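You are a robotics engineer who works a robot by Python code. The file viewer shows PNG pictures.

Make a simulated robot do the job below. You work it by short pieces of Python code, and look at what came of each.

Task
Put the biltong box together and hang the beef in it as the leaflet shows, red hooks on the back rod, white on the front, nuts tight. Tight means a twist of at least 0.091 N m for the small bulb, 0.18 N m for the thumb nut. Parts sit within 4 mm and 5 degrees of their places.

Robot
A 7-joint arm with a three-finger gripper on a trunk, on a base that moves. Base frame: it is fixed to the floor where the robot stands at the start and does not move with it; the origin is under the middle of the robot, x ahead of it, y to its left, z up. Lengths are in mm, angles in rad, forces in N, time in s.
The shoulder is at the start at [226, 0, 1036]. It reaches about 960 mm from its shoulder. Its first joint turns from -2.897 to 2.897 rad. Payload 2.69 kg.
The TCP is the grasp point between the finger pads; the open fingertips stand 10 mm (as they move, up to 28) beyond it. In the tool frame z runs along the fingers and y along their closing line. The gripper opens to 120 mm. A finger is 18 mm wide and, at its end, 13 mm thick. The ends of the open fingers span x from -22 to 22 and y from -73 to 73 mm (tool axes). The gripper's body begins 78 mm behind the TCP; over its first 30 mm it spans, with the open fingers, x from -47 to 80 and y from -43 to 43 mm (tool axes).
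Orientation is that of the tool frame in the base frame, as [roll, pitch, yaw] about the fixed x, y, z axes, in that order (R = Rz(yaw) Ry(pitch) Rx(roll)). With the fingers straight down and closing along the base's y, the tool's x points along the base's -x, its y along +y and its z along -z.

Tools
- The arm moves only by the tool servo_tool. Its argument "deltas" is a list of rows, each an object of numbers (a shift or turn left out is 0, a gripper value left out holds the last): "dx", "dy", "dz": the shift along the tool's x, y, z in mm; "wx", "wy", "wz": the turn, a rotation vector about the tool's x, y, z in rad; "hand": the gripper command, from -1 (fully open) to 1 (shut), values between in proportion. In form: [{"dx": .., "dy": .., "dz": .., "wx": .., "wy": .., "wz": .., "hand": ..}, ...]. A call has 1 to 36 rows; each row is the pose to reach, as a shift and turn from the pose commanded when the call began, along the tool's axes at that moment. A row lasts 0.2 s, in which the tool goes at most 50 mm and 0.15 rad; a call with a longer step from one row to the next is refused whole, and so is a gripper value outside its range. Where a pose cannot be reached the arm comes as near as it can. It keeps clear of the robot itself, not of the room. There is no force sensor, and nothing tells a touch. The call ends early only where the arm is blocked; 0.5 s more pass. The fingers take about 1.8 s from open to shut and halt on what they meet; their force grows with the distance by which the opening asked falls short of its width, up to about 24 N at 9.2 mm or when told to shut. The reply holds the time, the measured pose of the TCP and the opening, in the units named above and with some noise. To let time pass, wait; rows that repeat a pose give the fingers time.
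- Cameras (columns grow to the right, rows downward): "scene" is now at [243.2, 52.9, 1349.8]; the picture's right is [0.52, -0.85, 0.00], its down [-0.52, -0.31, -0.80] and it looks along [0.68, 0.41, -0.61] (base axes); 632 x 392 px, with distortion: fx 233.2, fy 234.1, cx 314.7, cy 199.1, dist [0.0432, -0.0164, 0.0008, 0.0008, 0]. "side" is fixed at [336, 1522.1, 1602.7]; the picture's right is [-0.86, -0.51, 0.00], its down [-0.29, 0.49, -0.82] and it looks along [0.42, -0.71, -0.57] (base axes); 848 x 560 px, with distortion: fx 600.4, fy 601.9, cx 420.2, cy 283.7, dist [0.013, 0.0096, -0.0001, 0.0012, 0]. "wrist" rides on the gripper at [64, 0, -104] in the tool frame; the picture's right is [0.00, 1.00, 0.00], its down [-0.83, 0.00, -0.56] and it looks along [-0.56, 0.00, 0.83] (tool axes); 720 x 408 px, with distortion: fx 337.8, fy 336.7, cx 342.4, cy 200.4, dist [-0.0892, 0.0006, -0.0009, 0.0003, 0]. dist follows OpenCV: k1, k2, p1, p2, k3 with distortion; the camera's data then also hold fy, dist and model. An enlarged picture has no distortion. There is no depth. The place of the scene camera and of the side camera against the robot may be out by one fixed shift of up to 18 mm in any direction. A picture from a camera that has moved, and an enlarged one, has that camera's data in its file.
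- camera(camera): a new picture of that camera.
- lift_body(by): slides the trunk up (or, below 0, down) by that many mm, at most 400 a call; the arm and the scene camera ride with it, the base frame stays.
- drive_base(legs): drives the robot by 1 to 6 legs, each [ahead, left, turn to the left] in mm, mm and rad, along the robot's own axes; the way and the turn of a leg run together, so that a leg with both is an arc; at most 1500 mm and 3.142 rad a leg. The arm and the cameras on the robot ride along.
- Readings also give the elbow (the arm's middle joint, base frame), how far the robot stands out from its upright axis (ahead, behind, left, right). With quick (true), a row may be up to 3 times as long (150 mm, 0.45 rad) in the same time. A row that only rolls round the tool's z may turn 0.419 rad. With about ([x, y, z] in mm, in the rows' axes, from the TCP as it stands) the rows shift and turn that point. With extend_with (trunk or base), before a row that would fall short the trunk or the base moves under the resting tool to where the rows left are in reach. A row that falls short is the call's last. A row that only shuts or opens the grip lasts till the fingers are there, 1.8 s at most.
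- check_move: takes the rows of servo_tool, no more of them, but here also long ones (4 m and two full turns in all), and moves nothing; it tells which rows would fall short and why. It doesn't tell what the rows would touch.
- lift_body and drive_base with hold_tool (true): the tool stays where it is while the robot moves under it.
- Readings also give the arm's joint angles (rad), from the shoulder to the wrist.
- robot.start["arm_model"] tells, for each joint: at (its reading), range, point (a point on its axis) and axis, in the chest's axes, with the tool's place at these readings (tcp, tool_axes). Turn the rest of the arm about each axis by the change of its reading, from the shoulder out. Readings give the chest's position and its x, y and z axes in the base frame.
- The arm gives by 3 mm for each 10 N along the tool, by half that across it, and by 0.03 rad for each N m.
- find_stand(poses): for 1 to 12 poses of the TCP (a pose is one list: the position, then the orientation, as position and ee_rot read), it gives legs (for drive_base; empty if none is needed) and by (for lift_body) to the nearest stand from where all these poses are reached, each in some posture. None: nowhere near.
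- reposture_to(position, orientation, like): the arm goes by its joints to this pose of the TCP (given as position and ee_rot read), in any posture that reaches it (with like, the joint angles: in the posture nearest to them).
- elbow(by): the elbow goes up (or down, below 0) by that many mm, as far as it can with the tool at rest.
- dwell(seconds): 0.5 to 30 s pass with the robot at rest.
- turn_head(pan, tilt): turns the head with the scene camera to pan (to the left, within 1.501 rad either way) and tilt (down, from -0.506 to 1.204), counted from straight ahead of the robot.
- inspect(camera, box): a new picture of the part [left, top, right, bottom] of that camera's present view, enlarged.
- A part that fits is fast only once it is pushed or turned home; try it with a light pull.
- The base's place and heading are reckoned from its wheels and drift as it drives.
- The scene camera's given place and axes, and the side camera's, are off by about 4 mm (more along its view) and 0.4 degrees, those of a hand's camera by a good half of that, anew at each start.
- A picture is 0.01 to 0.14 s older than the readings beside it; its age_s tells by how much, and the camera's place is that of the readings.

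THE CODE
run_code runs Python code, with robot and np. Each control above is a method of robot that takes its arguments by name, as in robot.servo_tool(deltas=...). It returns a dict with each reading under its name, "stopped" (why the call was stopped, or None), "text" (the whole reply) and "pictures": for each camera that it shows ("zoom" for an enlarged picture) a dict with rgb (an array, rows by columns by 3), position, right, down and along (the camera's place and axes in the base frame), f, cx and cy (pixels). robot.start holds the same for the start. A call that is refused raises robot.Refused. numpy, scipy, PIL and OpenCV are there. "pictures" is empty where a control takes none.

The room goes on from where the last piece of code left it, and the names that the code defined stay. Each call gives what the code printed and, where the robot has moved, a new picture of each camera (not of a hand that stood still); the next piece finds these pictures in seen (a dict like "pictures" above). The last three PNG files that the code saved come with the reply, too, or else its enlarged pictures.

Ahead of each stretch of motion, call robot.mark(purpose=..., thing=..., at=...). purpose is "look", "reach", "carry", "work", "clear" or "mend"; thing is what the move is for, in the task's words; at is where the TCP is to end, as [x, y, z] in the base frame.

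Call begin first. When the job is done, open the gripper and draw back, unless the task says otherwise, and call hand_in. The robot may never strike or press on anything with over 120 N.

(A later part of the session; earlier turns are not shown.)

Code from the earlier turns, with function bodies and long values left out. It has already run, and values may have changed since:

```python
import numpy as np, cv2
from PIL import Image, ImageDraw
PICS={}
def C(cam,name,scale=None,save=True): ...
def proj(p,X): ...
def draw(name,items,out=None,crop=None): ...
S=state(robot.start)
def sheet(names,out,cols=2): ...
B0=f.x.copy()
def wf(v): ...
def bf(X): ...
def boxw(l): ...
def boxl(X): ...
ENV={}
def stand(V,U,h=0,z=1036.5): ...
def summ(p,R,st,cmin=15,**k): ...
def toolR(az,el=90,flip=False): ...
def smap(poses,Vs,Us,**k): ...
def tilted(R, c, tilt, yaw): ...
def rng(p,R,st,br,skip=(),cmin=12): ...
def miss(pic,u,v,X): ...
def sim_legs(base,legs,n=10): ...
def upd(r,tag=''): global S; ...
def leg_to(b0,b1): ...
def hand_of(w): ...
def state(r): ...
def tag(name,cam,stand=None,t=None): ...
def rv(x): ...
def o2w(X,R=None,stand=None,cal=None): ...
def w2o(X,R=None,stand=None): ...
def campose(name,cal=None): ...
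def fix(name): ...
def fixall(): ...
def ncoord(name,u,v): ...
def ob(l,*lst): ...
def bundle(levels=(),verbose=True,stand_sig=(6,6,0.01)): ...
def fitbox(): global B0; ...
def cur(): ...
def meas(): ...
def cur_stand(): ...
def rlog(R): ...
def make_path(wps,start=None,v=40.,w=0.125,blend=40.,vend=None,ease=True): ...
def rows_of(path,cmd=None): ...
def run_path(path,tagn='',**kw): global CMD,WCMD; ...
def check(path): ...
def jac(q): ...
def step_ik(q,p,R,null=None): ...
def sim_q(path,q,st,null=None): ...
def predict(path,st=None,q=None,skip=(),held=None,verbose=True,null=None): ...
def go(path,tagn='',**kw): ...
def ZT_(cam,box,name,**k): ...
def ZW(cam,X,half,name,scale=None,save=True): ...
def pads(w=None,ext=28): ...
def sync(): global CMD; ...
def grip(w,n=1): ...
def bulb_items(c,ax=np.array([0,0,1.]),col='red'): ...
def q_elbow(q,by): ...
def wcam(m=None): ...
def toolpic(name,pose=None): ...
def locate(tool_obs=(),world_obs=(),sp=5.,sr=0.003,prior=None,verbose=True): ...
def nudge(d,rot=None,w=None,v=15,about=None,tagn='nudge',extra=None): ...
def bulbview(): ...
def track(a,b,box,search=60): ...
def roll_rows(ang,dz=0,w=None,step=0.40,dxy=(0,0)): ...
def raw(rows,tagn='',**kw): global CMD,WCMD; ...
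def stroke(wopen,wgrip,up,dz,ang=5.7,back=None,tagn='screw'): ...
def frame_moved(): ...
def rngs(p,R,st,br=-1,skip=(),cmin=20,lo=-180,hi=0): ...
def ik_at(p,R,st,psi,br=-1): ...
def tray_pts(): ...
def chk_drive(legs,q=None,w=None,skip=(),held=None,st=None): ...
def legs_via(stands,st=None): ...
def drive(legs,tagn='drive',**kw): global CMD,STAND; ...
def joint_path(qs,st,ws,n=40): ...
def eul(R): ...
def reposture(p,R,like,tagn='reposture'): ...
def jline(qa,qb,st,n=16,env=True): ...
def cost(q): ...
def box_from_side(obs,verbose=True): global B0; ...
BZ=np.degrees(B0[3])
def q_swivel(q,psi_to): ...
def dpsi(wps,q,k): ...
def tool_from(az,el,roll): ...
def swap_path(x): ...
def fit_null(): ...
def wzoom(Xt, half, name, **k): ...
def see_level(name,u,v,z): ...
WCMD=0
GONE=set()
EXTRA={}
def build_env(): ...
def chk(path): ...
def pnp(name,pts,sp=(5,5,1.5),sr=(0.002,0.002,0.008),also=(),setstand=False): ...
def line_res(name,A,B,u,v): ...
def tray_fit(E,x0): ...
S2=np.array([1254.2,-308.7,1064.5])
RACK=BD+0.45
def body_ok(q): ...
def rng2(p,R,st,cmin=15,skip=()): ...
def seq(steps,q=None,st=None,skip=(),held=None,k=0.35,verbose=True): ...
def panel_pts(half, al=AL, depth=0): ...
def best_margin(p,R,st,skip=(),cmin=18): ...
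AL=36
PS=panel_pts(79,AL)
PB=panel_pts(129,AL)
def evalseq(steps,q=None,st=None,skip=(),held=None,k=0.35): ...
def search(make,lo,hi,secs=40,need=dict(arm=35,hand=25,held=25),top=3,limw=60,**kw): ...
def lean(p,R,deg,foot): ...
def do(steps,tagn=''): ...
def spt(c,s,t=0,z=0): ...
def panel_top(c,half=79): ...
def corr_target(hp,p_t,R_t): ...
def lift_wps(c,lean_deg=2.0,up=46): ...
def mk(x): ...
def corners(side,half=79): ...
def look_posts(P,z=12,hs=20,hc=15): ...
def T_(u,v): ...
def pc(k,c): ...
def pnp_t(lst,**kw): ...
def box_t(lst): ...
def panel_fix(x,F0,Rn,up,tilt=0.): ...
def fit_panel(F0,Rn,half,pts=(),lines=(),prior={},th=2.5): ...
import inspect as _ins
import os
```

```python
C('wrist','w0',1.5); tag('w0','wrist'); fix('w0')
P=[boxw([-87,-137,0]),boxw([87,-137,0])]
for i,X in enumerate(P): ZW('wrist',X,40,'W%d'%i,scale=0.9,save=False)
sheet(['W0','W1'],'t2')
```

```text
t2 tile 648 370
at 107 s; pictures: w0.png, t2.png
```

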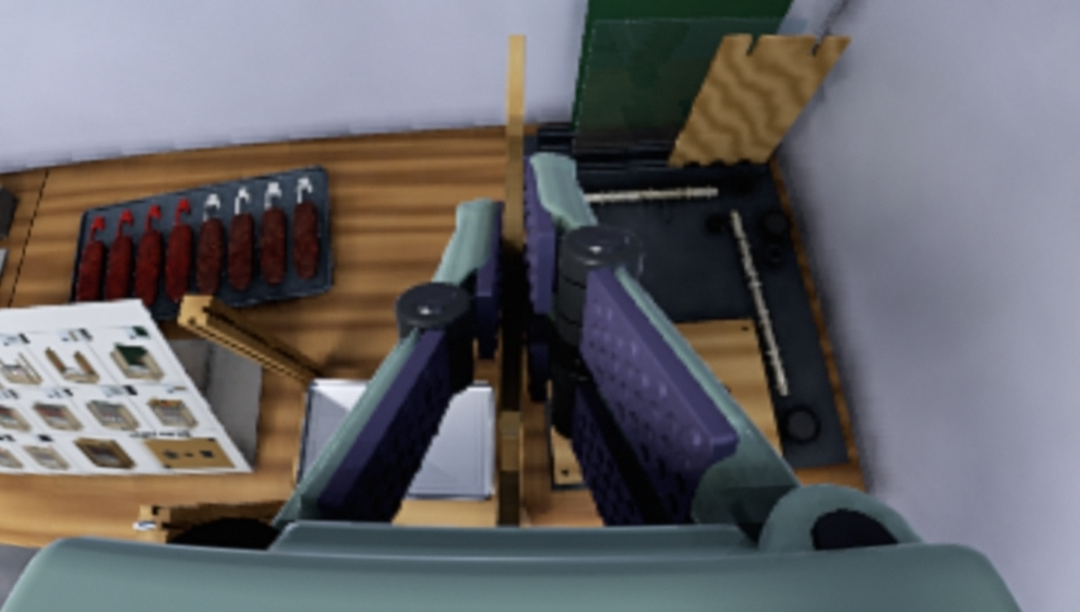

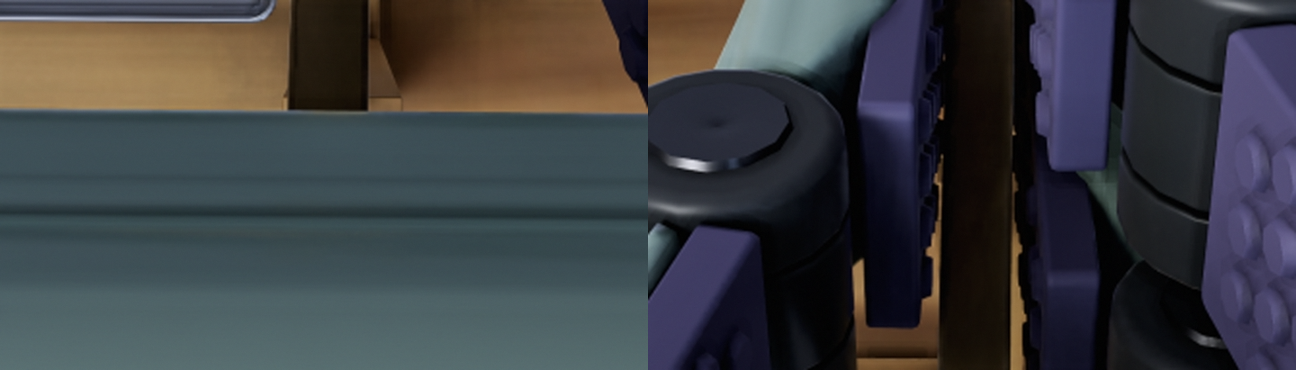

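```python
eBX=boxw([1,0,0])-boxw([0,0,0]); eBY=boxw([0,1,0])-boxw([0,0,0])
p,R=cur(); R2=rv([0,0,0.003])@R; p2=p-0.5*eBY
robot.mark(purpose='carry',thing='side panel',at=list(map(float,w2o(p2+[0,0,-279-4]) if np.ndim(w2o(p2))==1 and len(w2o(p2))==3 else p2)))
path=make_path([(p2+[0,0,-1],R2,None),(p2+[0,0,-11],R2,None)],v=4,blend=1)
print(len(path)); go(path,'lower')
look_posts(corners(-1),z=4)
```

```text
5
lower t=108.5 stop=None p=[ 775.1  347.7 1355.5] w=5.2 q=[ 1.    2.05 -0.69  1.57  1.42 -1.73 -2.4 ] psi=-106 base=[69.7, 120.7, 0.385] chestz=1039
    joints allow a turn about the tool's z of [5.411, -0.524]
   err [1.31 1.06 3.51] [-2.41  3.13 -6.81]
t1 tile 645 429
at 109 s; pictures: scene, wrist, side, t1.png
```

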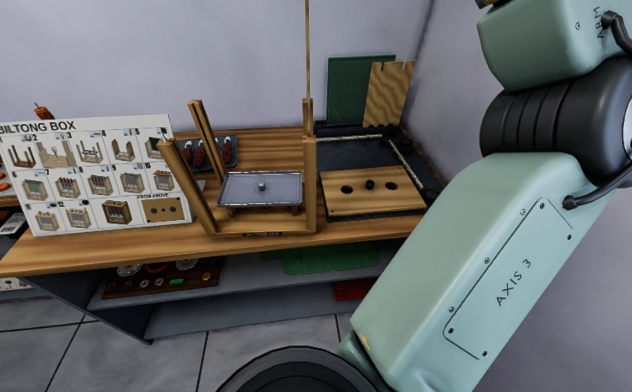

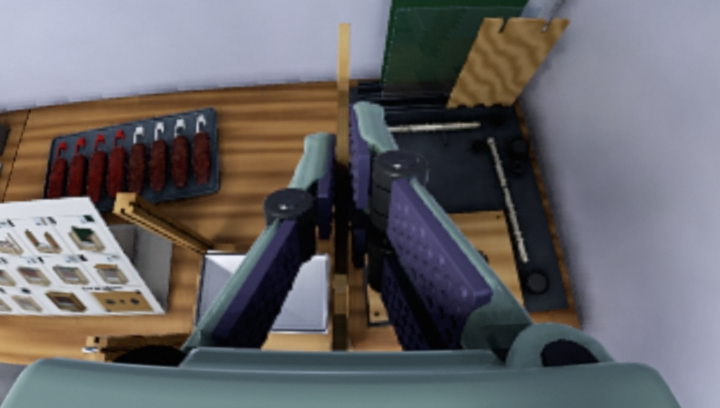

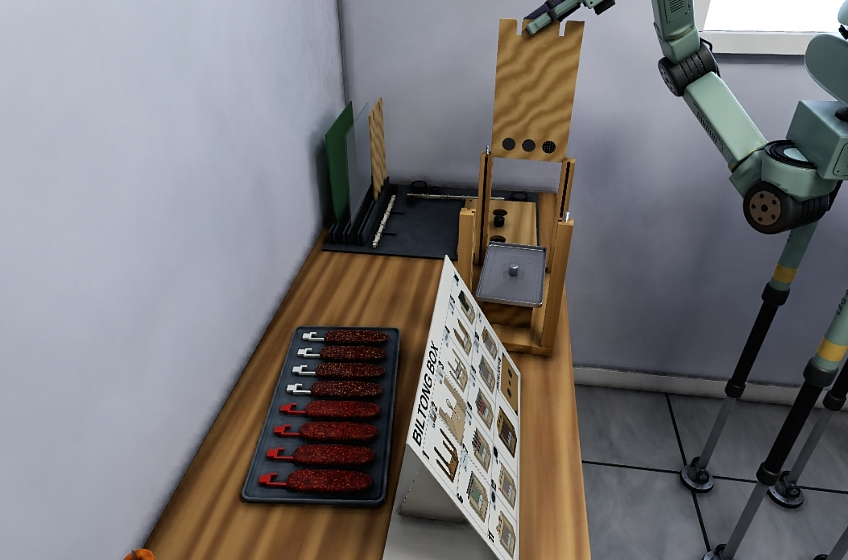

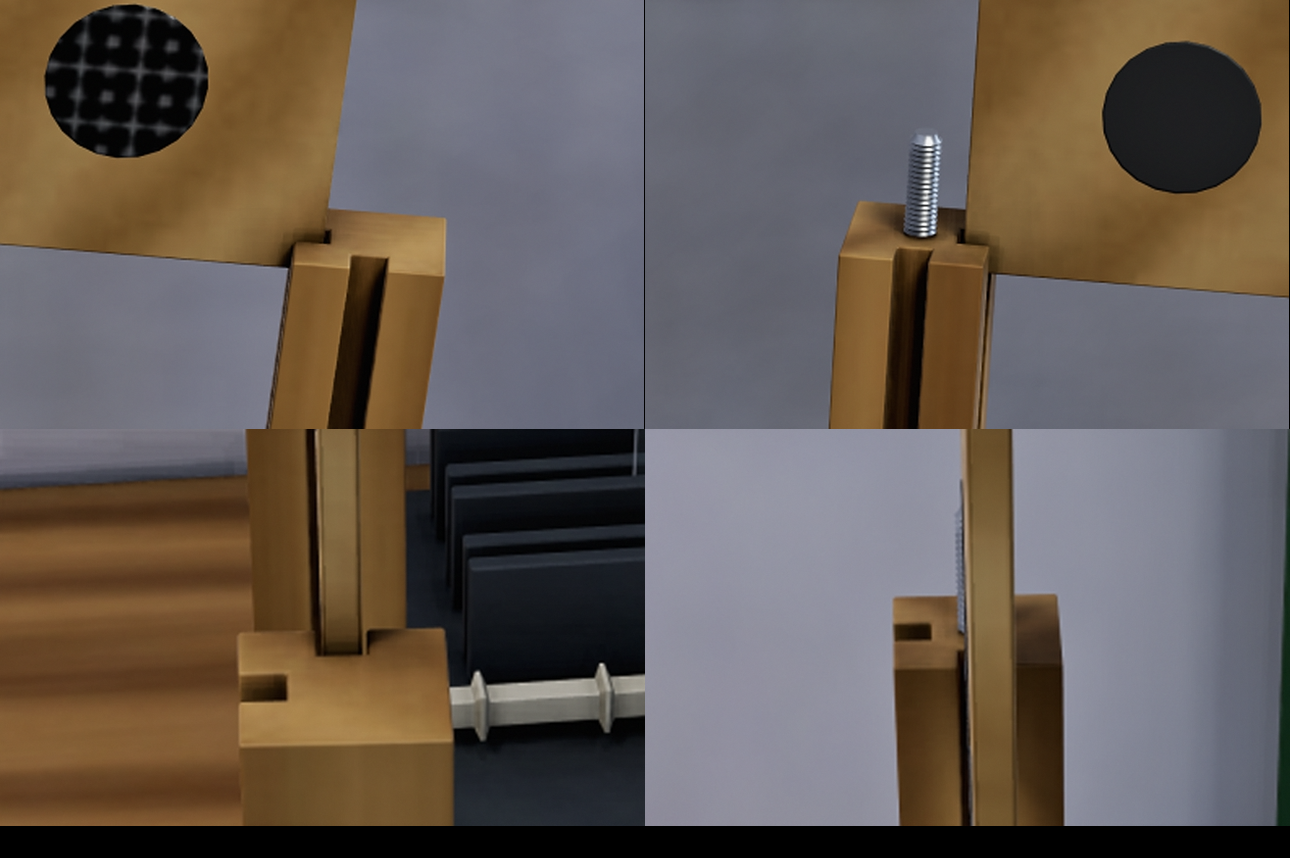

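```python
TW,TH=645,429
pts=[(boxw([-74.3,-124.2,0]),238,632),(boxw([-74.3,-149.9,0]),443,629),(boxw([-100,-149.9,0]),452,741),(boxw([-100,-124.2,0]),241,745),
     (boxw([100,-124.2,0]),893,598),(boxw([100,-149.9,0]),1057,595),(boxw([74.3,-149.9,0]),1063,663),(boxw([74.3,-124.2,0]),895,668)]
for X,u,v in pts:
    n,uu,vv=T_(u,v); print(n,proj(n,X)[0]-(uu,vv))
ZW('side',boxw([-79,-137,279]),25,'A2',scale=0.76,save=False); ZW('side',boxw([79,-137,279]),25,'A3',scale=0.76,save=False)
ZW('scene',boxw([-79,-137,150]),15,'B2',scale=1.02,save=False); ZW('scene',boxw([-100,-137,-270]),15,'B3',scale=1.02,save=False)
for n in ['A2','A3']:
    draw(n,[([boxw([s*79.2,-134.5,0]),boxw([s*79.2,-134.5,273])],'lime') for s in (-1,1)],out=n+'d')
draw('B2',[([boxw([-79.2,-137+s*2.5,0]),boxw([-79.2,-137+s*2.5,273])],'lime') for s in (-1,1)],out='B2d')
draw('B3',[([boxw([-100,-137+s*12.84,0]),boxw([-100,-137+s*12.84,-304])],'lime') for s in (-1,1)],out='B3d')
def sheetf(files,out,cols=2):
    ims=[Image.open(f+'.png') for f in files]; w=max(i.width for i in ims); h=max(i.height for i in ims); rows=(len(ims)+cols-1)//cols
    o=Image.new('RGB',(w*cols,h*rows))
    for k,i in enumerate(ims): o.paste(i,((k%cols)*w,(k//cols)*h))
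    for f in files: os.remove(f+'.png')
    o.save(out+'.png'); print(out,'tile',w,h)
sheetf(['A2d','A3d','B2d','B3d'],'t2')
```

```text
B0 [-21.7    5.56]
B0 [-21.48   4.04]
B0 [-22.84   5.14]
B0 [-25.21   5.99]
B1 [-14.04   1.73]
B1 [-15.07   1.76]
B1 [-16.29   4.51]
B1 [-16.36   2.65]
t2 tile 645 429
at 109 s; pictures: t2.png
```

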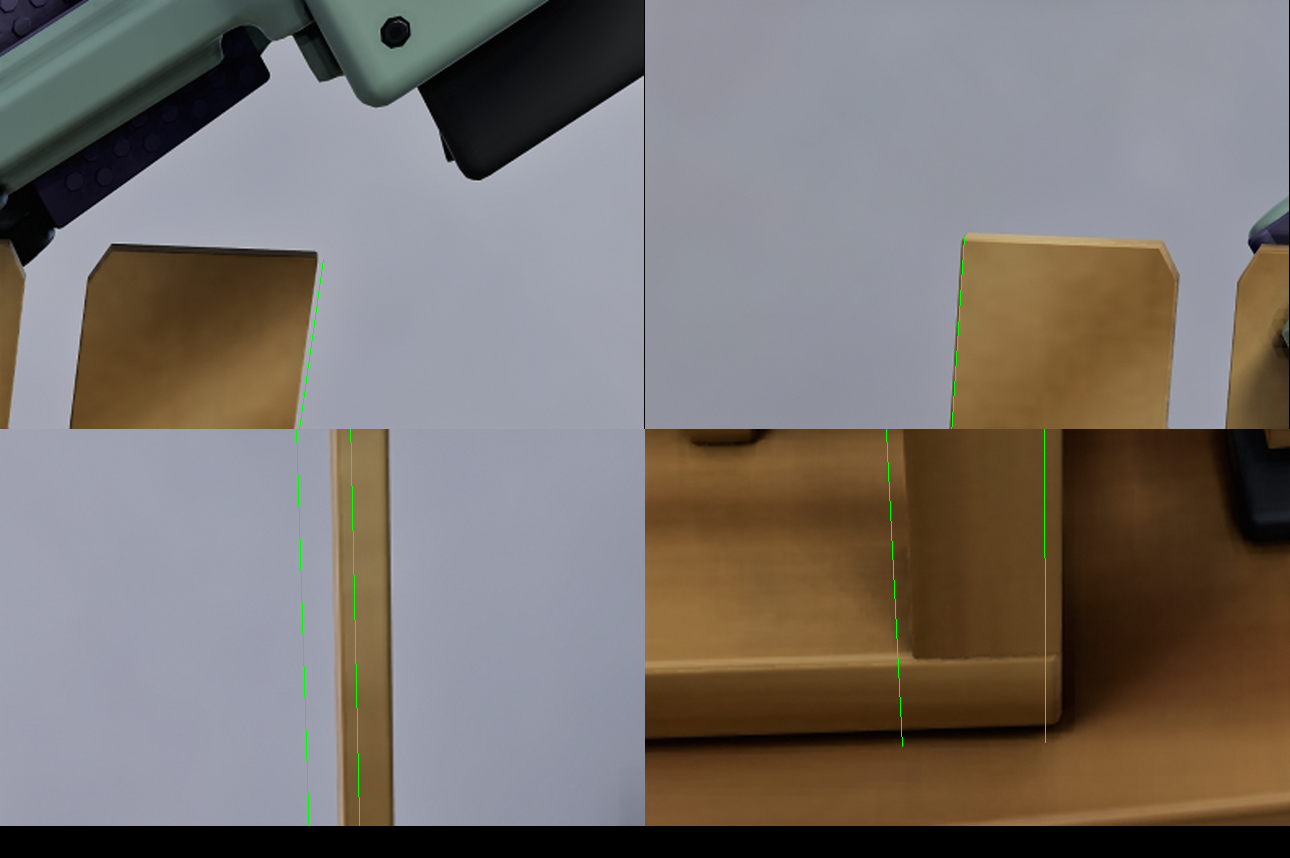

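```python
p,R=cur()
path=make_path([(p+1.0*eBY-0.6*eBX+[0,0,-262],R,None)],v=22)
print(len(path)); predict(path,skip=('box',)); 
if chk(path): go(path,'lower')
look_posts(corners(-1),z=4)
```

```text
14
  rows 14 arm 123 wrist/postFR @13 | hand 25 hand/postFR @13  | lim 0.15 j2 @0  psi [-106, -105, -103, -101, -100, -98, -97] -96 q [ 1.26  1.7  -1.05  2.25  1.18 -1.43 -2.07]
lower t=111.7 stop=None p=[ 774.5  348.3 1093. ] w=5.2 q=[ 1.19  1.6  -0.98  2.24  1.13 -1.55 -2.13] psi=-105 base=[69.7, 120.7, 0.385] chestz=1037
    joints allow a turn about the tool's z of [5.411, -1.047]
   err [1.59 0.9  3.01] [1.63 0.25 3.24]
t1 tile 645 429
at 112 s; pictures: scene, wrist, side, t1.png
```

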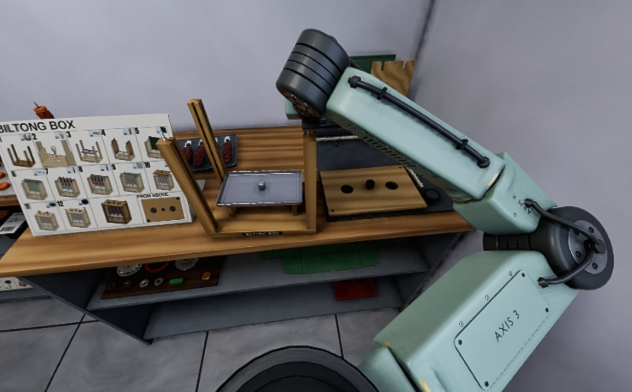

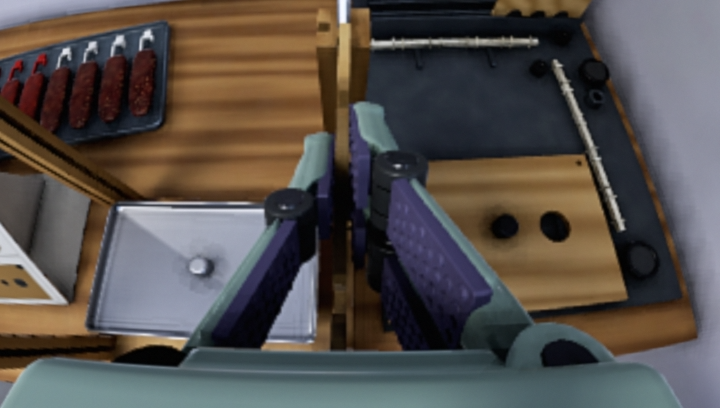

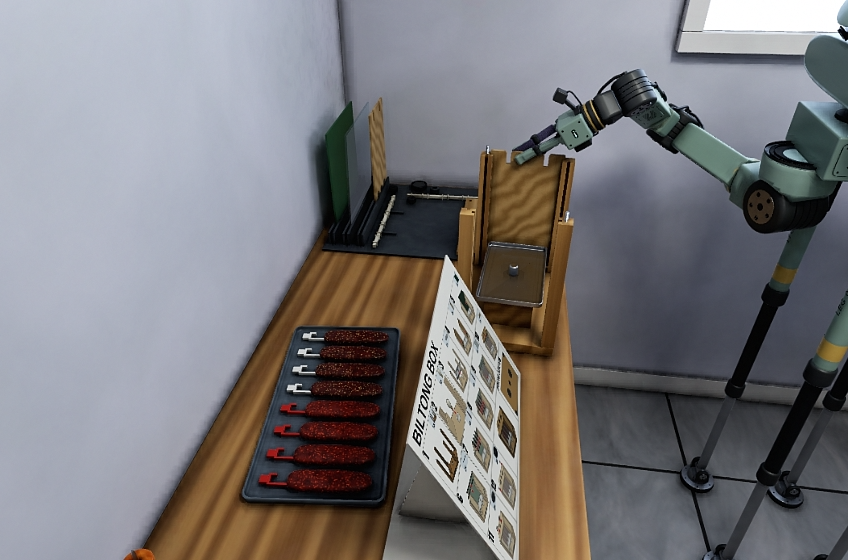

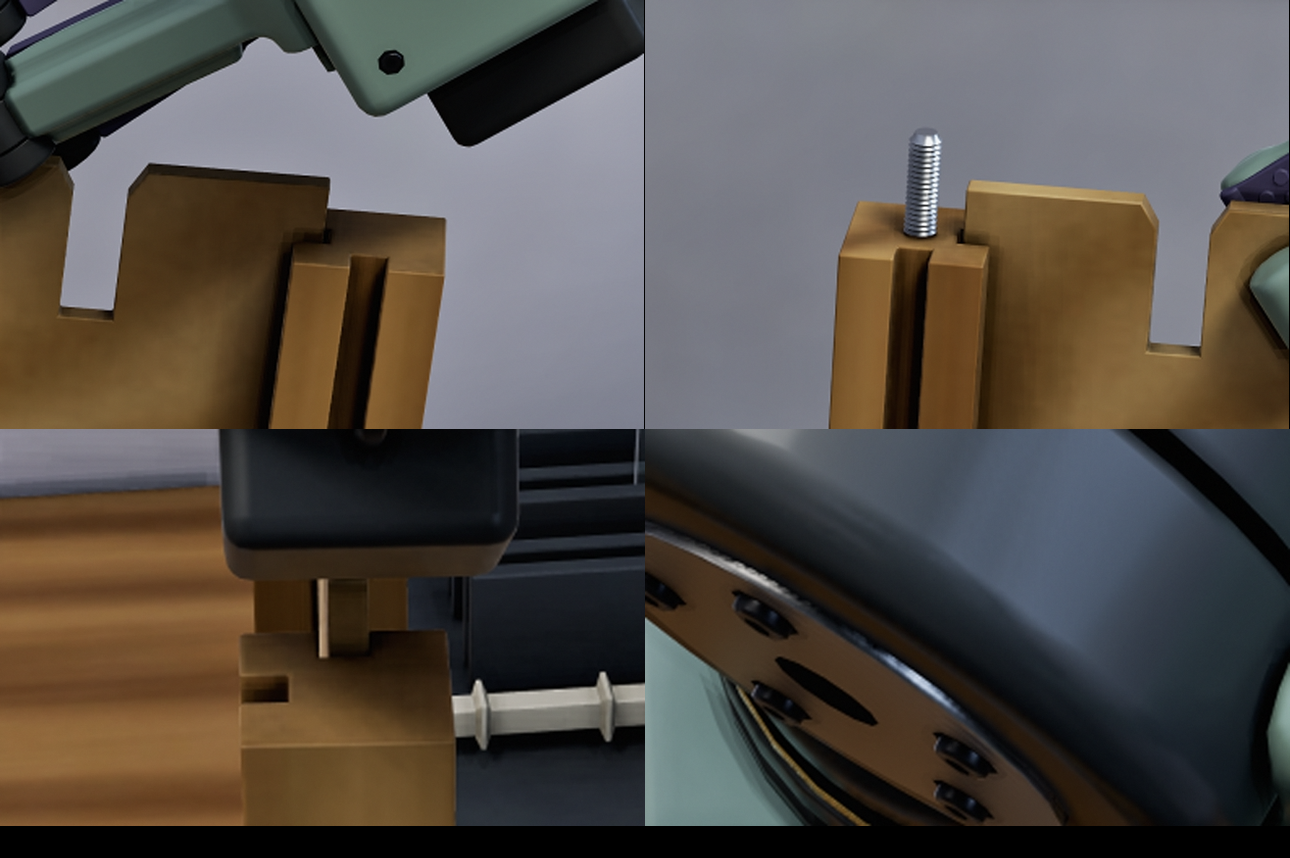

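```python
p,R=cur(); p2=p+[0,0,-10.6]+0.3*eBY
path=make_path([(p2,R,None)],v=6)+[(p2,R,WCMD)]
go(path,'seat')
robot.mark(purpose='clear',thing='side panel',at=list(map(float,S['p'])))
go([(p2,R,22)],'open')
look_posts(corners(-1),z=4)
```

```text
seat t=112.8 stop=None p=[ 772.8  347.  1081. ] w=5.2 q=[ 1.19  1.58 -1.    2.25  1.1  -1.55 -2.12] psi=-105 base=[69.7, 120.7, 0.385] chestz=1037
    joints allow a turn about the tool's z of [5.411, -1.047]
   err [-0.01 -0.69  1.61] [-0.28 -1.44 -0.  ]
open t=113.4 stop=None p=[ 772.9  347.  1081.1] w=21.9 q=[ 1.19  1.58 -1.    2.25  1.1  -1.55 -2.12] psi=-105 base=[69.7, 120.7, 0.385] chestz=1037
    joints allow a turn about the tool's z of [5.411, -1.047]
   err [ 0.09 -0.69  1.71] [-0.28 -1.44 -0.  ]
t1 tile 645 429
at 113 s; pictures: scene, wrist, side, t1.png
```

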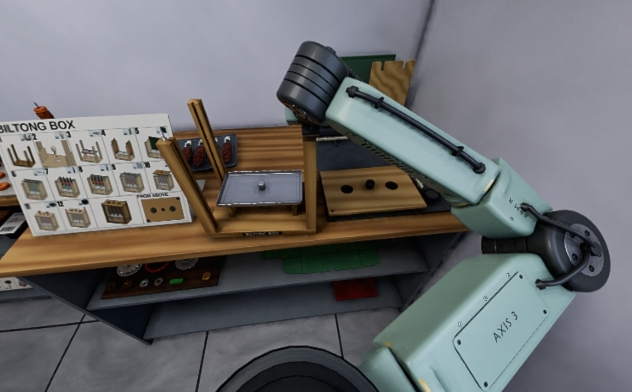

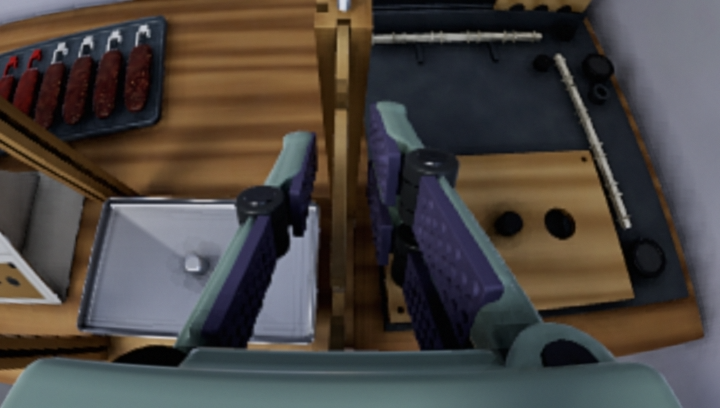

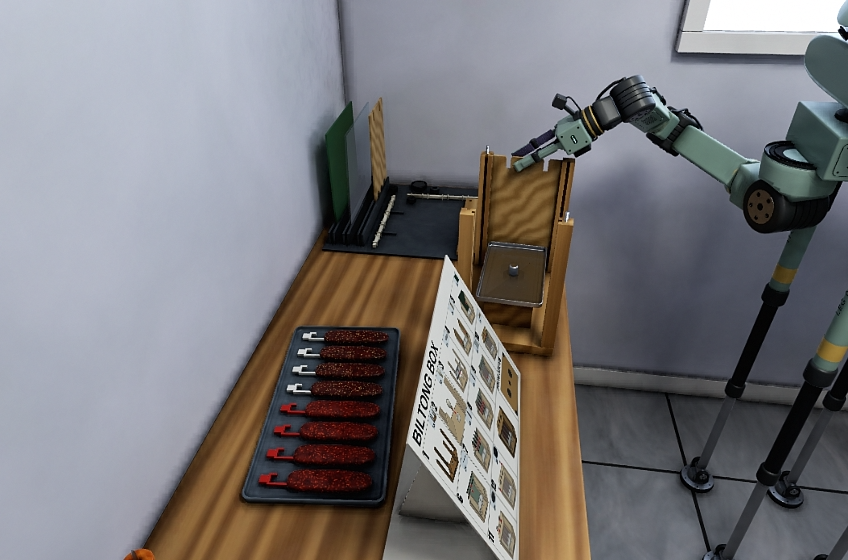

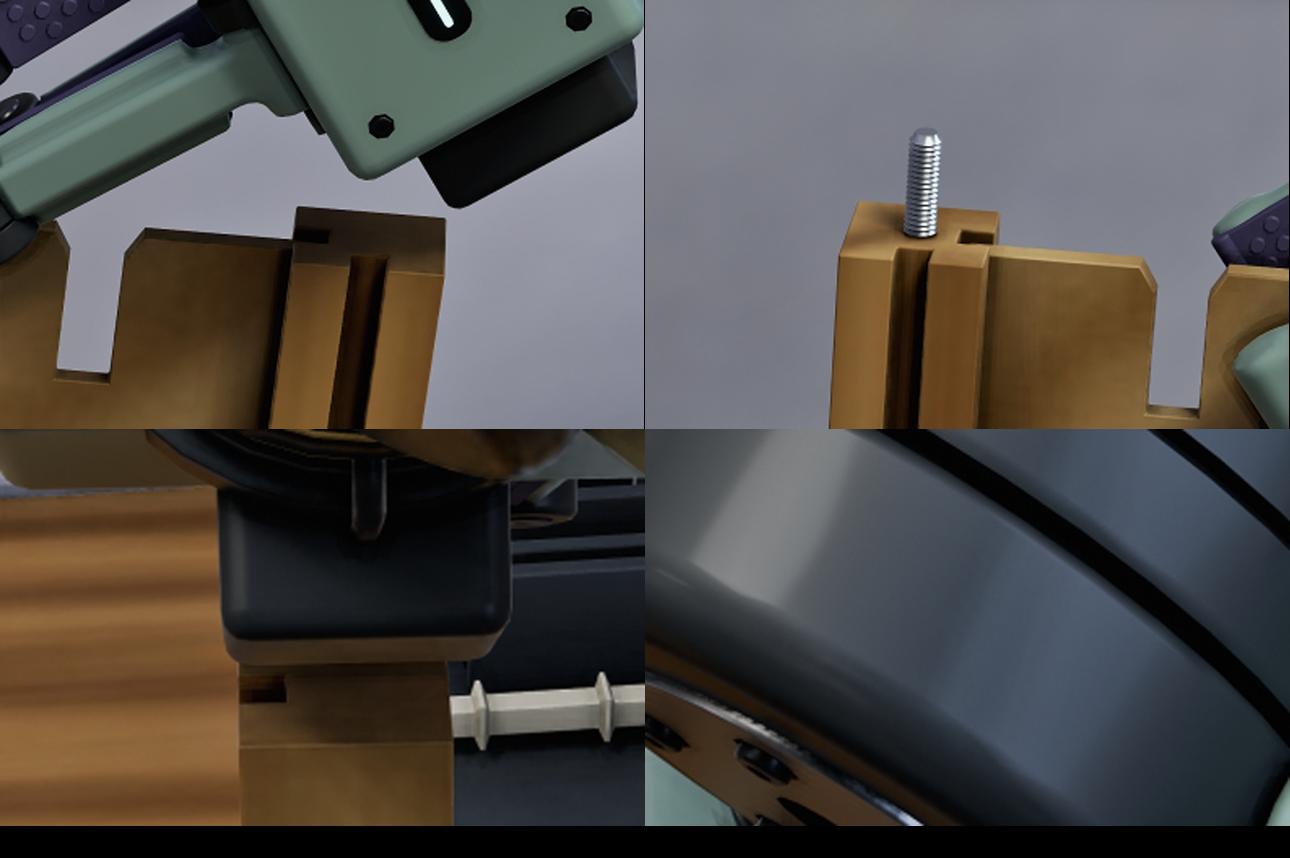

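```python
EXTRA['panelR']=(-80,80,-139.5,-134.5,-279,-2); build_env(); print(list(ENV.keys()))
print(S2, RACK, AL, bf(cur()[0]), bf(cur_stand()[0]))
def outline(half,al,h=277):
    R=toolR(0,al); pts=[]
    for s in (-1,1):
        pts+= [[s*half,0,-z] for z in np.linspace(0,h,12)]
    pts+=[[x,0,-h] for x in np.linspace(-half,half,9)[1:-1]]
    return np.array(pts)@R
print(np.abs(np.sort(outline(79,36,279),0)-np.sort(PS,0)).max())
for al in (36,39,42,45):
    print('al',al)
    for V,U in [(335,380),(380,380),(420,360),(460,340),(400,300),(400,420)]:
        st=stand(V,U)
        print('  ',V,U,'top',rng2(boxw([0,137,290]),toolR(BZ,al),st),'| seat',rng2(boxw([0,137,-2]),toolR(BZ,al),st))
    for V,U in [(570,0),(600,0),(630,0),(600,-60),(600,60)]:
        st=stand(V,U)
        print('   pick',V,U,rng2(wf(S2),toolR(RACK-90,al),st,skip=('s2',)),'| up',rng2(wf(S2)+[0,0,50],toolR(RACK-90,al),st,skip=('s2',)))
```

```text
['bench', 'wallB', 'wallR', 'postFL', 'postFR', 'postBR', 'postBL', 'base', 'supL', 'supR', 's2', 'clear', 'green', 'rack', 'leaf0', 'leaf1', 'leaf2', 'leaf3', 'leaf4', 'leaf5', 'studFL', 'studBR', 'tray', 'knob', 'panelR']
[1254.2 -308.7 1064.5] 22.75 36 [ 848.92   30.37 1079.39] [ 336.55   84.48 1037.2 ]
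0.0
al 36
   335 380 top -130:-100 | seat -140:-80
   380 380 top -125:-100 | seat -135:-80
   420 360 top -115:-105 | seat -125:-80
   460 340 top -110:-105 | seat -120:-80
   400 300 top -110:-100 | seat -120:-75
   400 420 top -130:-110 | seat -140:-80
   pick 570 0 -180:-35(x-180:-160) | up .
   pick 600 0 -180:-40(x-180:-165) | up -180:-45(x-180:-160)
   pick 630 0 -180:-50(x-180:-165) | up -180:-55(x-180:-170)
   pick 600 -60 -180:-45 | up -180:-50
   pick 600 60 -180:-30(x-180:-30) | up -180:-35(x-180:-35)
al 39
   335 380 top -125:-105 | seat -140:-80
   380 380 top -120:-105 | seat -130:-85
   420 360 top -115:-105 | seat -125:-85
   460 340 top -110:-105 | seat -120:-85
   400 300 top -105:-105 | seat -115:-75
   400 420 top -125:-110 | seat -135:-85
   pick 570 0 -180:-35(x-180:-160) | up .
   pick 600 0 -180:-40(x-180:-165) | up -180:-45(x-180:-160)
   pick 630 0 -180:-50(x-180:-170) | up -180:-60(x-180:-170)
   pick 600 -60 -180:-45 | up -180:-50
   pick 600 60 -180:-30(x-180:-30) | up -180:-35(x-180:-35)
al 42
   335 380 top -125:-110 | seat -135:-80
   380 380 top -120:-105 | seat -130:-85
   420 360 top -110:-105 | seat -125:-85
   460 340 top . | seat -115:-85
   400 300 top -105:-105 | seat -115:-75
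   400 420 top -125:-110 | seat -135:-85
   pick 570 0 -180:-35(x-180:-160) | up .
   pick 600 0 -180:-40(x-180:-165) | up -180:-40(x-180:-160)
   pick 630 0 -180:-55(x-180:-175) | up -180:-60(x-180:-175)
   pick 600 -60 -180:-45 | up -180:-50
   pick 600 60 -180:-30(x-180:-30) | up -180:-35(x-180:-35)
al 45
   335 380 top -120:-110 | seat -130:-75
   380 380 top -115:-110 | seat -125:-85
   420 360 top -110:-110 | seat -120:-85
   460 340 top . | seat -115:-85
   400 300 top . | seat -115:-75
   400 420 top -120:-110 | seat -130:-85
   pick 570 0 . | up .
   pick 600 0 -180:-40(x-180:-165) | up -180:-40(x-180:-160)
   pick 630 0 -180:-55(x-180:-180) | up -180:-60(x-180:-180)
   pick 600 -60 -180:-45 | up -180:-50
   pick 600 60 -180:-35(x-180:-35) | up .
at 113 s; pictures: none, as the robot has not moved
```

```python
AL=39; PS=outline(79,AL); PB=outline(129,AL)
Rp=toolR(RACK-90,AL); g=wf(S2); zt=Rp[:,2]
p0,R0=cur()
def rel_pose(Xw,Rw,st_from,st_to):
    "pose at stand st_from that becomes (Xw,Rw) once the base is at st_to"
    (s0,A0),(s1,A1)=st_from,st_to; Q=A0@A1.T; return s0+Q@(Xw-s1),Q@Rw
def mk_s2(x):
    V1,U1,V2,U2,a,b,c=x
    st1,st2=stand(V1,U1),stand(V2,U2)
    pre=g+[0,0,42]-zt*20
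    up1,Ru=lean(g+[0,0,46],Rp,2.0,wf([S2[0],S2[1],852]))
    hi,Rh=rel_pose(boxw([0,137,277+32]),toolR(BZ,AL),st2,st1)
    via=0.5*(up1+hi)+wf([a,b,c])-wf([0,0,0]); Rv=rv(0.5*rlog(Rh@Ru.T))@Ru
    return [('m',[(p0+[0,0,75],R0,22)]),('d',[(V1,U1)]),('h',None,('s2',)),('m',[(pre,Rp,22)]),('m',[(g,Rp,22)],dict(v=20)),
            ('h',PS,('s2','rack')),('m',[(g+[0,0,15],Rp,0),(up1,Ru,0),(via,Rv,0),(hi,Rh,0)]),('d',[(V2,U2)]),('h',None,()),('m',[(boxw([0,137,282]),toolR(BZ,AL),0)]),('m',[(boxw([0,137,30]),toolR(BZ,AL),0)])]
xb=search(mk_s2,[570,-100,300,330,-120,-80,-60],[630,40,400,420,40,80,80],secs=60,skip=('panelR',))
```

```text
233 1012.6 [574.  -7. 343. 335. -70.  80. -23.] {'rows': 18.0, 'arm': 67.75, 'hand': 30.72, 'held': 1000000000.0, 'short': 0.59, 'body': 0.0, 'lim': 0.34}
233 1012.6 [574.  -4. 315. 330. -86.  80. -34.] {'rows': 18.0, 'arm': 71.02, 'hand': 30.6, 'held': 1000000000.0, 'short': 0.59, 'body': 0.0, 'lim': 0.34}
233 1012.7 [576.   6. 312. 350. -92.   5. -44.] {'rows': 18.0, 'arm': 81.02, 'hand': 30.47, 'held': 1000000000.0, 'short': 0.72, 'body': 0.0, 'lim': 0.34}
at 113 s; pictures: none, as the robot has not moved
```

```python
for x in ([600,0,335,380,-40,0,20],[625,-40,335,380,-40,0,20]):
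    print(x); seq(mk_s2(x),skip=('panelR',))
```

```text
[600, 0, 335, 380, -40, 0, 20]
  rows 4 arm 130 fore/postFR @0 | hand 36 hand/postFR @0  | lim 0.34 j4 @0  psi [-103, -101, -100, -99] -99 q [ 1.2   1.76 -0.91  2.12  1.28 -1.52 -2.14]
  drive: arm 75 elbow/wallR @9 | hand 30 finger/studBR @2  | base 45 end shoulder [600.  -0.] -0.0
  rows 14 arm 41 upper/postFR @13 | hand 33 finger/clear @13  | lim 0.11 j6 @11  psi [-97, -91, -87, -84, -82, -81, -81] -81 q [ 0.54  1.94 -1.59  0.7   0.9  -1.88 -1.67]
  rows 5 arm 43 upper/postFR @0 | hand -0 finger/clear @4  | lim 0.13 j6 @0  psi [-82, -82, -83, -83, -83] -83 q [ 0.62  1.85 -1.57  0.83  0.87 -1.86 -1.58]
  rows 34 arm -15 upper/postFR @21 | hand 16 finger/clear @0 | held -4 postFL @19 | lim 0.00 j2 @5 SHORT 311 @21 psi [-83, -68, -68, -66, -64, 147, 147] 147 q [-1.72  2.16 -2.57  0.03  1.53 -2.01 -1.91]
   body keep-out on 12 rows
  drive: arm 114 upper/postFR @0 | hand 355 finger/leaf5 @0 | held 172 leaf2 @0 | base 72 end shoulder [335. 380.] -0.0
  rows 22 arm 376 upper/postFL @0 | hand 232 finger/studFL @18  | lim 0.00 j2 @0 SHORT 713 @21 psi [107, -6, -6, -6, -6, -6, -6, -6] -6 q [-1.52  2.16  0.11  0.03 -1.17 -1.99 -2.2 ]
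   body keep-out on 22 rows
  rows 20 arm 267 upper/postFL @19 | hand 35 finger/studFL @18  | lim 0.00 j2 @0 SHORT 489 @17 psi [-7, -7, -9, -10, 6, 3, -4] -6 q [-0.62  2.16  0.1   0.03 -0.66 -1.56 -2.64]
   body keep-out on 15 rows
[625, -40, 335, 380, -40, 0, 20]
  rows 4 arm 130 fore/postFR @0 | hand 36 hand/postFR @0  | lim 0.34 j4 @0  psi [-103, -101, -100, -99] -99 q [ 1.2   1.76 -0.91  2.12  1.28 -1.52 -2.14]
  drive: arm 35 elbow/wallR @9 | hand 29 finger/studBR @1  | base 20 end shoulder [625. -40.] -0.0
  rows 14 arm 38 elbow/wallR @0 | hand 33 finger/clear @13  | lim 0.03 j6 @13  psi [-97, -91, -86, -83, -80, -79, -77] -77 q [ 0.62  1.98 -1.6   0.95  1.02 -1.98 -1.51]
  rows 5 arm 68 upper/postFR @0 | hand -0 finger/clear @4  | lim 0.04 j6 @0  psi [-77, -77, -77, -77, -76] -76 q [ 0.68  1.92 -1.64  1.06  1.03 -1.93 -1.42]
  rows 35 arm -18 upper/postFR @20 | hand 16 finger/clear @0 | held -6 postFL @19 | lim 0.00 j2 @4 SHORT 338 @21 psi [-76, -67, -66, -65, -53, 147, 147] -87 q [-1.69  2.16 -1.51  0.32  1.6  -2.01 -1.63]
   body keep-out on 6 rows
  drive: arm 93 upper/postFR @0 | hand 444 finger/postFL @0 | held 444 postFL @0 | base 49 end shoulder [335. 380.] -0.0
  rows 27 arm 155 elbow/studFL @12 | hand 220 finger/studFL @22  | lim 0.00 j2 @0 SHORT 99 @10 psi [-86, -81, -78, -77, -83, -96, -103] -106 q [ 0.98  2.1  -0.72  1.41  1.45 -1.73 -2.5 ]
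   body keep-out on 3 rows
  rows 8 arm 138 wrist/studFL @7 | hand 38 hand/studFL @7  | lim 0.12 j2 @0  psi [-106, -106, -105, -104, -103, -102, -101, -100] -100 q [ 1.22  1.71 -1.    2.1   1.25 -1.49 -2.18]
at 113 s; pictures: none, as the robot has not moved
```

```python
def mk_s2(x):
    V1,U1,V2,U2,a,b,c=x
    st1,st2=stand(V1,U1),stand(V2,U2)
    pre=g+[0,0,42]-zt*20
    up1,Ru=lean(g+[0,0,46],Rp,2.0,wf([S2[0],S2[1],852]))
    hi,Rh=rel_pose(boxw([0,137,277+32]),toolR(BZ,AL),st1,st2)
    via=0.5*(up1+hi)+wf([a,b,c])-wf([0,0,0]); Rv=rv(0.5*rlog(Rh@Ru.T))@Ru
    return [('m',[(p0+[0,0,75],R0,22)]),('d',[(V1,U1)]),('h',None,('s2','clear')),('m',[(pre,Rp,18)]),('m',[(g,Rp,18)],dict(v=20)),
            ('h',PS,('s2','rack','clear')),('m',[(g+[0,0,15],Rp,0),(up1,Ru,0),(via,Rv,0),(hi,Rh,0)]),('d',[(V2,U2)]),('h',None,()),('m',[(boxw([0,137,282]),toolR(BZ,AL),0)]),('m',[(boxw([0,137,30]),toolR(BZ,AL),0)])]
seq(mk_s2([605,0,335,380,-40,0,20]),skip=('panelR',))
xb=search(mk_s2,[595,-50,300,330,-120,-80,-60],[625,30,400,420,40,80,80],secs=60,skip=('panelR',),need=dict(arm=40,hand=25,held=25))
```

```text
rows 4 arm 130 fore/postFR @0 | hand 36 hand/postFR @0  | lim 0.34 j4 @0  psi [-103, -101, -100, -99] -99 q [ 1.2   1.76 -0.91  2.12  1.28 -1.52 -2.14]
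  drive: arm 75 elbow/wallR @9 | hand 30 finger/studBR @1  | base 40 end shoulder [605.  -0.] -0.0
  rows 14 arm 41 upper/postFR @13 | hand 62 finger/green @13  | lim 0.11 j6 @11  psi [-97, -91, -87, -84, -82, -81, -81] -81 q [ 0.57  1.94 -1.59  0.75  0.91 -1.89 -1.65]
  rows 5 arm 42 upper/postFR @0 | hand 46 finger/green @4  | lim 0.12 j6 @0  psi [-81, -82, -82, -82, -82] -82 q [ 0.64  1.86 -1.58  0.87  0.89 -1.87 -1.56]
  rows 15 arm 48 upper/postFR @0 | hand 62 finger/green @0 | held 31 bench @0 | lim 0.02 j2 @14  psi [-82, -82, -83, -86, -91, -97, -104, -108] -108 q [ 0.93  2.14 -0.7   1.3   1.42 -1.77 -2.56]
  drive: arm 72 upper/postFR @0 | hand 239 finger/wallB @0 | held 13 studFL @9 | base 67 end shoulder [335. 380.] -0.0
  rows 2 arm 210 elbow/postFR @1 | hand 247 finger/studFL @1  | lim 0.06 j2 @0  psi [-109, -109] -109 q [ 0.96  2.08 -0.7   1.41  1.41 -1.76 -2.51]
  rows 8 arm 138 wrist/studFL @7 | hand 38 hand/studFL @7  | lim 0.13 j2 @0  psi [-108, -108, -106, -105, -104, -102, -101, -100] -100 q [ 1.22  1.71 -0.99  2.1   1.25 -1.49 -2.19]
290 56.5 [595. -10. 357. 420.  40.  20.  35.] {'rows': 48.0, 'arm': 48.52, 'hand': 33.23, 'held': 13.0, 'short': 0.01, 'body': 0.0, 'lim': 0.06}
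290 56.6 [595. -15. 363. 420.  40.  46.  21.] {'rows': 48.0, 'arm': 52.5, 'hand': 33.57, 'held': 13.0, 'short': 0.01, 'body': 0.0, 'lim': 0.06}
290 56.6 [595.  -8. 349. 420.  39.  32.  31.] {'rows': 48.0, 'arm': 47.37, 'hand': 33.14, 'held': 13.0, 'short': 0.01, 'body': 0.0, 'lim': 0.06}
at 113 s; pictures: none, as the robot has not moved
```

```python
print('scene cam by',boxl(PICS['B0']['position']), 'shoulder',boxl(cur_stand()[0]))
xb=[600,-10,345,362,20,20,30]
st_=mk_s2(xb); print(evalseq(st_,skip=('panelR',)))
do.held=None; do.skip=('panelR',)
robot.mark(purpose='clear',thing='side panel',at=list(map(float,S['p']+[0,0,75])))
ok=do(st_[:1],'up')
def mark(purpose,thing,Xw,st=None):
    o=w2o(np.array(Xw,float)); o=o[0] if isinstance(o,tuple) else o
    robot.mark(purpose=purpose,thing=thing,at=[float(round(a,1)) for a in o])
mark('reach','side panel',g)
if ok: ok=do(st_[1:2],'drive')
```

```text
scene cam by [-489.44 -136.01  245.77] shoulder [-511.55 -121.37  -47.42]
{'rows': 48, 'arm': np.float64(48.33259474893225), 'hand': np.float64(33.9596603813299), 'held': np.float64(13.000010342816093), 'short': np.float64(0.009792192416494925), 'body': 0, 'lim': np.float64(0.021942577990712753), 'q': array([ 1.2 ,  1.73, -0.99,  2.14,  1.26, -1.51, -2.13]), 'st': (array([ 181.83,  465.84, 1037.2 ]), array([[ 0.93, -0.38,  0.  ],
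       [ 0.38,  0.93,  0.  ],
       [ 0.  ,  0.  ,  1.  ]]))}
  rows 4 arm 129 fore/postFR @0 | hand 34 hand/postFR @0  | lim 0.34 j4 @0  psi [-103, -101, -100, -99] -99 q [ 1.2   1.76 -0.91  2.12  1.28 -1.52 -2.14]
up t=114.6 stop=None p=[ 773.4  348.6 1157.6] w=21.9 q=[ 1.14  1.71 -0.87  2.11  1.25 -1.6  -2.17] psi=-104 base=[69.7, 120.7, 0.385] chestz=1034
    joints allow a turn about the tool's z of [5.411, -0.873]
   err [0.59 0.91 3.21] [-0.99  2.54  1.81]
  drive: arm 69 elbow/wallR @9 | hand 33 finger/studBR @1  | base 45 end shoulder [600. -10.] -0.0
drive t=116.8 stop=None p=[1051.3  365.1 1157.5] w=21.9 q=[ 1.14  1.71 -0.87  2.11  1.25 -1.6  -2.17] psi=-104 base=[346.4, 128.7, 0.393] chestz=1035
   shoulder [ 602.25   -9.17 1034.9 ] heading -0.1
at 117 s; pictures: scene, wrist, side
```

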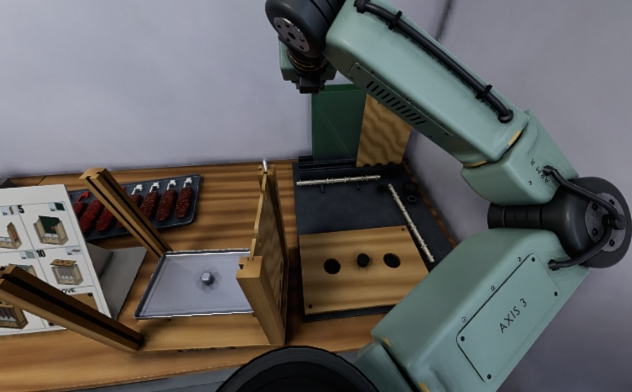

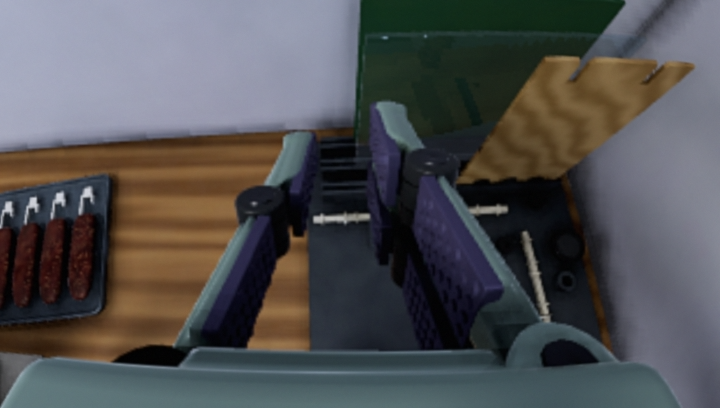

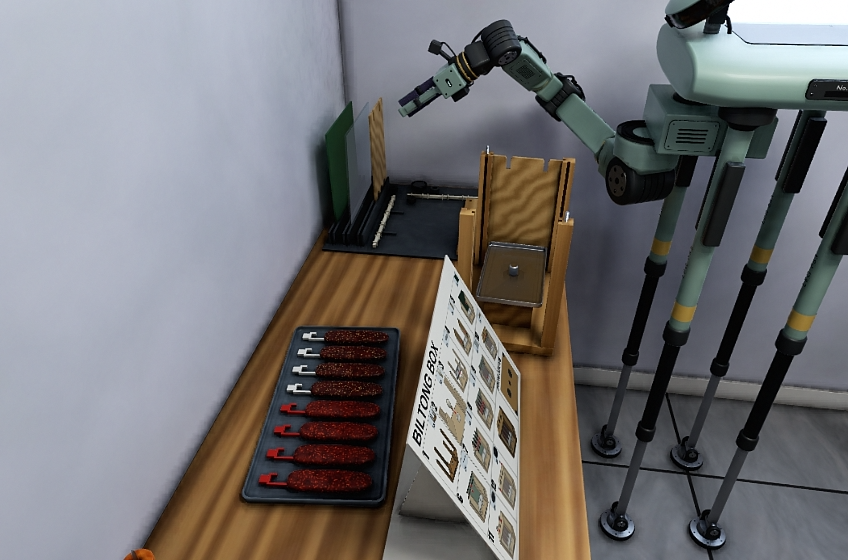

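```python
ok=do(st_[2:4],'pre')
hp=meas()
C('wrist','w0',1.5,save=False); tag('w0','wrist'); fix('w0')
def edge_items(c,half,th=2.5):
    it=[]
    for t in (-th,th): it.append(([spt(c,-half,t),spt(c,half,t)],'lime'))
    return it
draw('w0',edge_items(S2,79),out='t1')
ZW('side',g+[0,0,25],45,'A0',scale=1.2,save=False)
draw('A0',edge_items(S2,79)+pads(),out='t2')
```

```text
rows 14 arm 47 upper/postFR @13 | hand 62 finger/green @13  | lim 0.10 j6 @11  psi [-101, -94, -88, -85, -82, -81, -81] -81 q [ 0.54  1.94 -1.59  0.73  0.91 -1.9  -1.65]
pre t=120.7 stop=None p=[1270.8  204.1 1120.1] w=18.9 q=[ 0.53  1.9  -1.47  0.72  0.77 -1.93 -1.69] psi=-89 base=[346.8, 129.9, 0.392] chestz=1036
    joints allow a turn about the tool's z of [4.887, -1.396]
   err [0.03 0.88 1.01] [-2.86  1.92 -0.11]
at 121 s; pictures: scene, wrist, side, t1.png, t2.png
```

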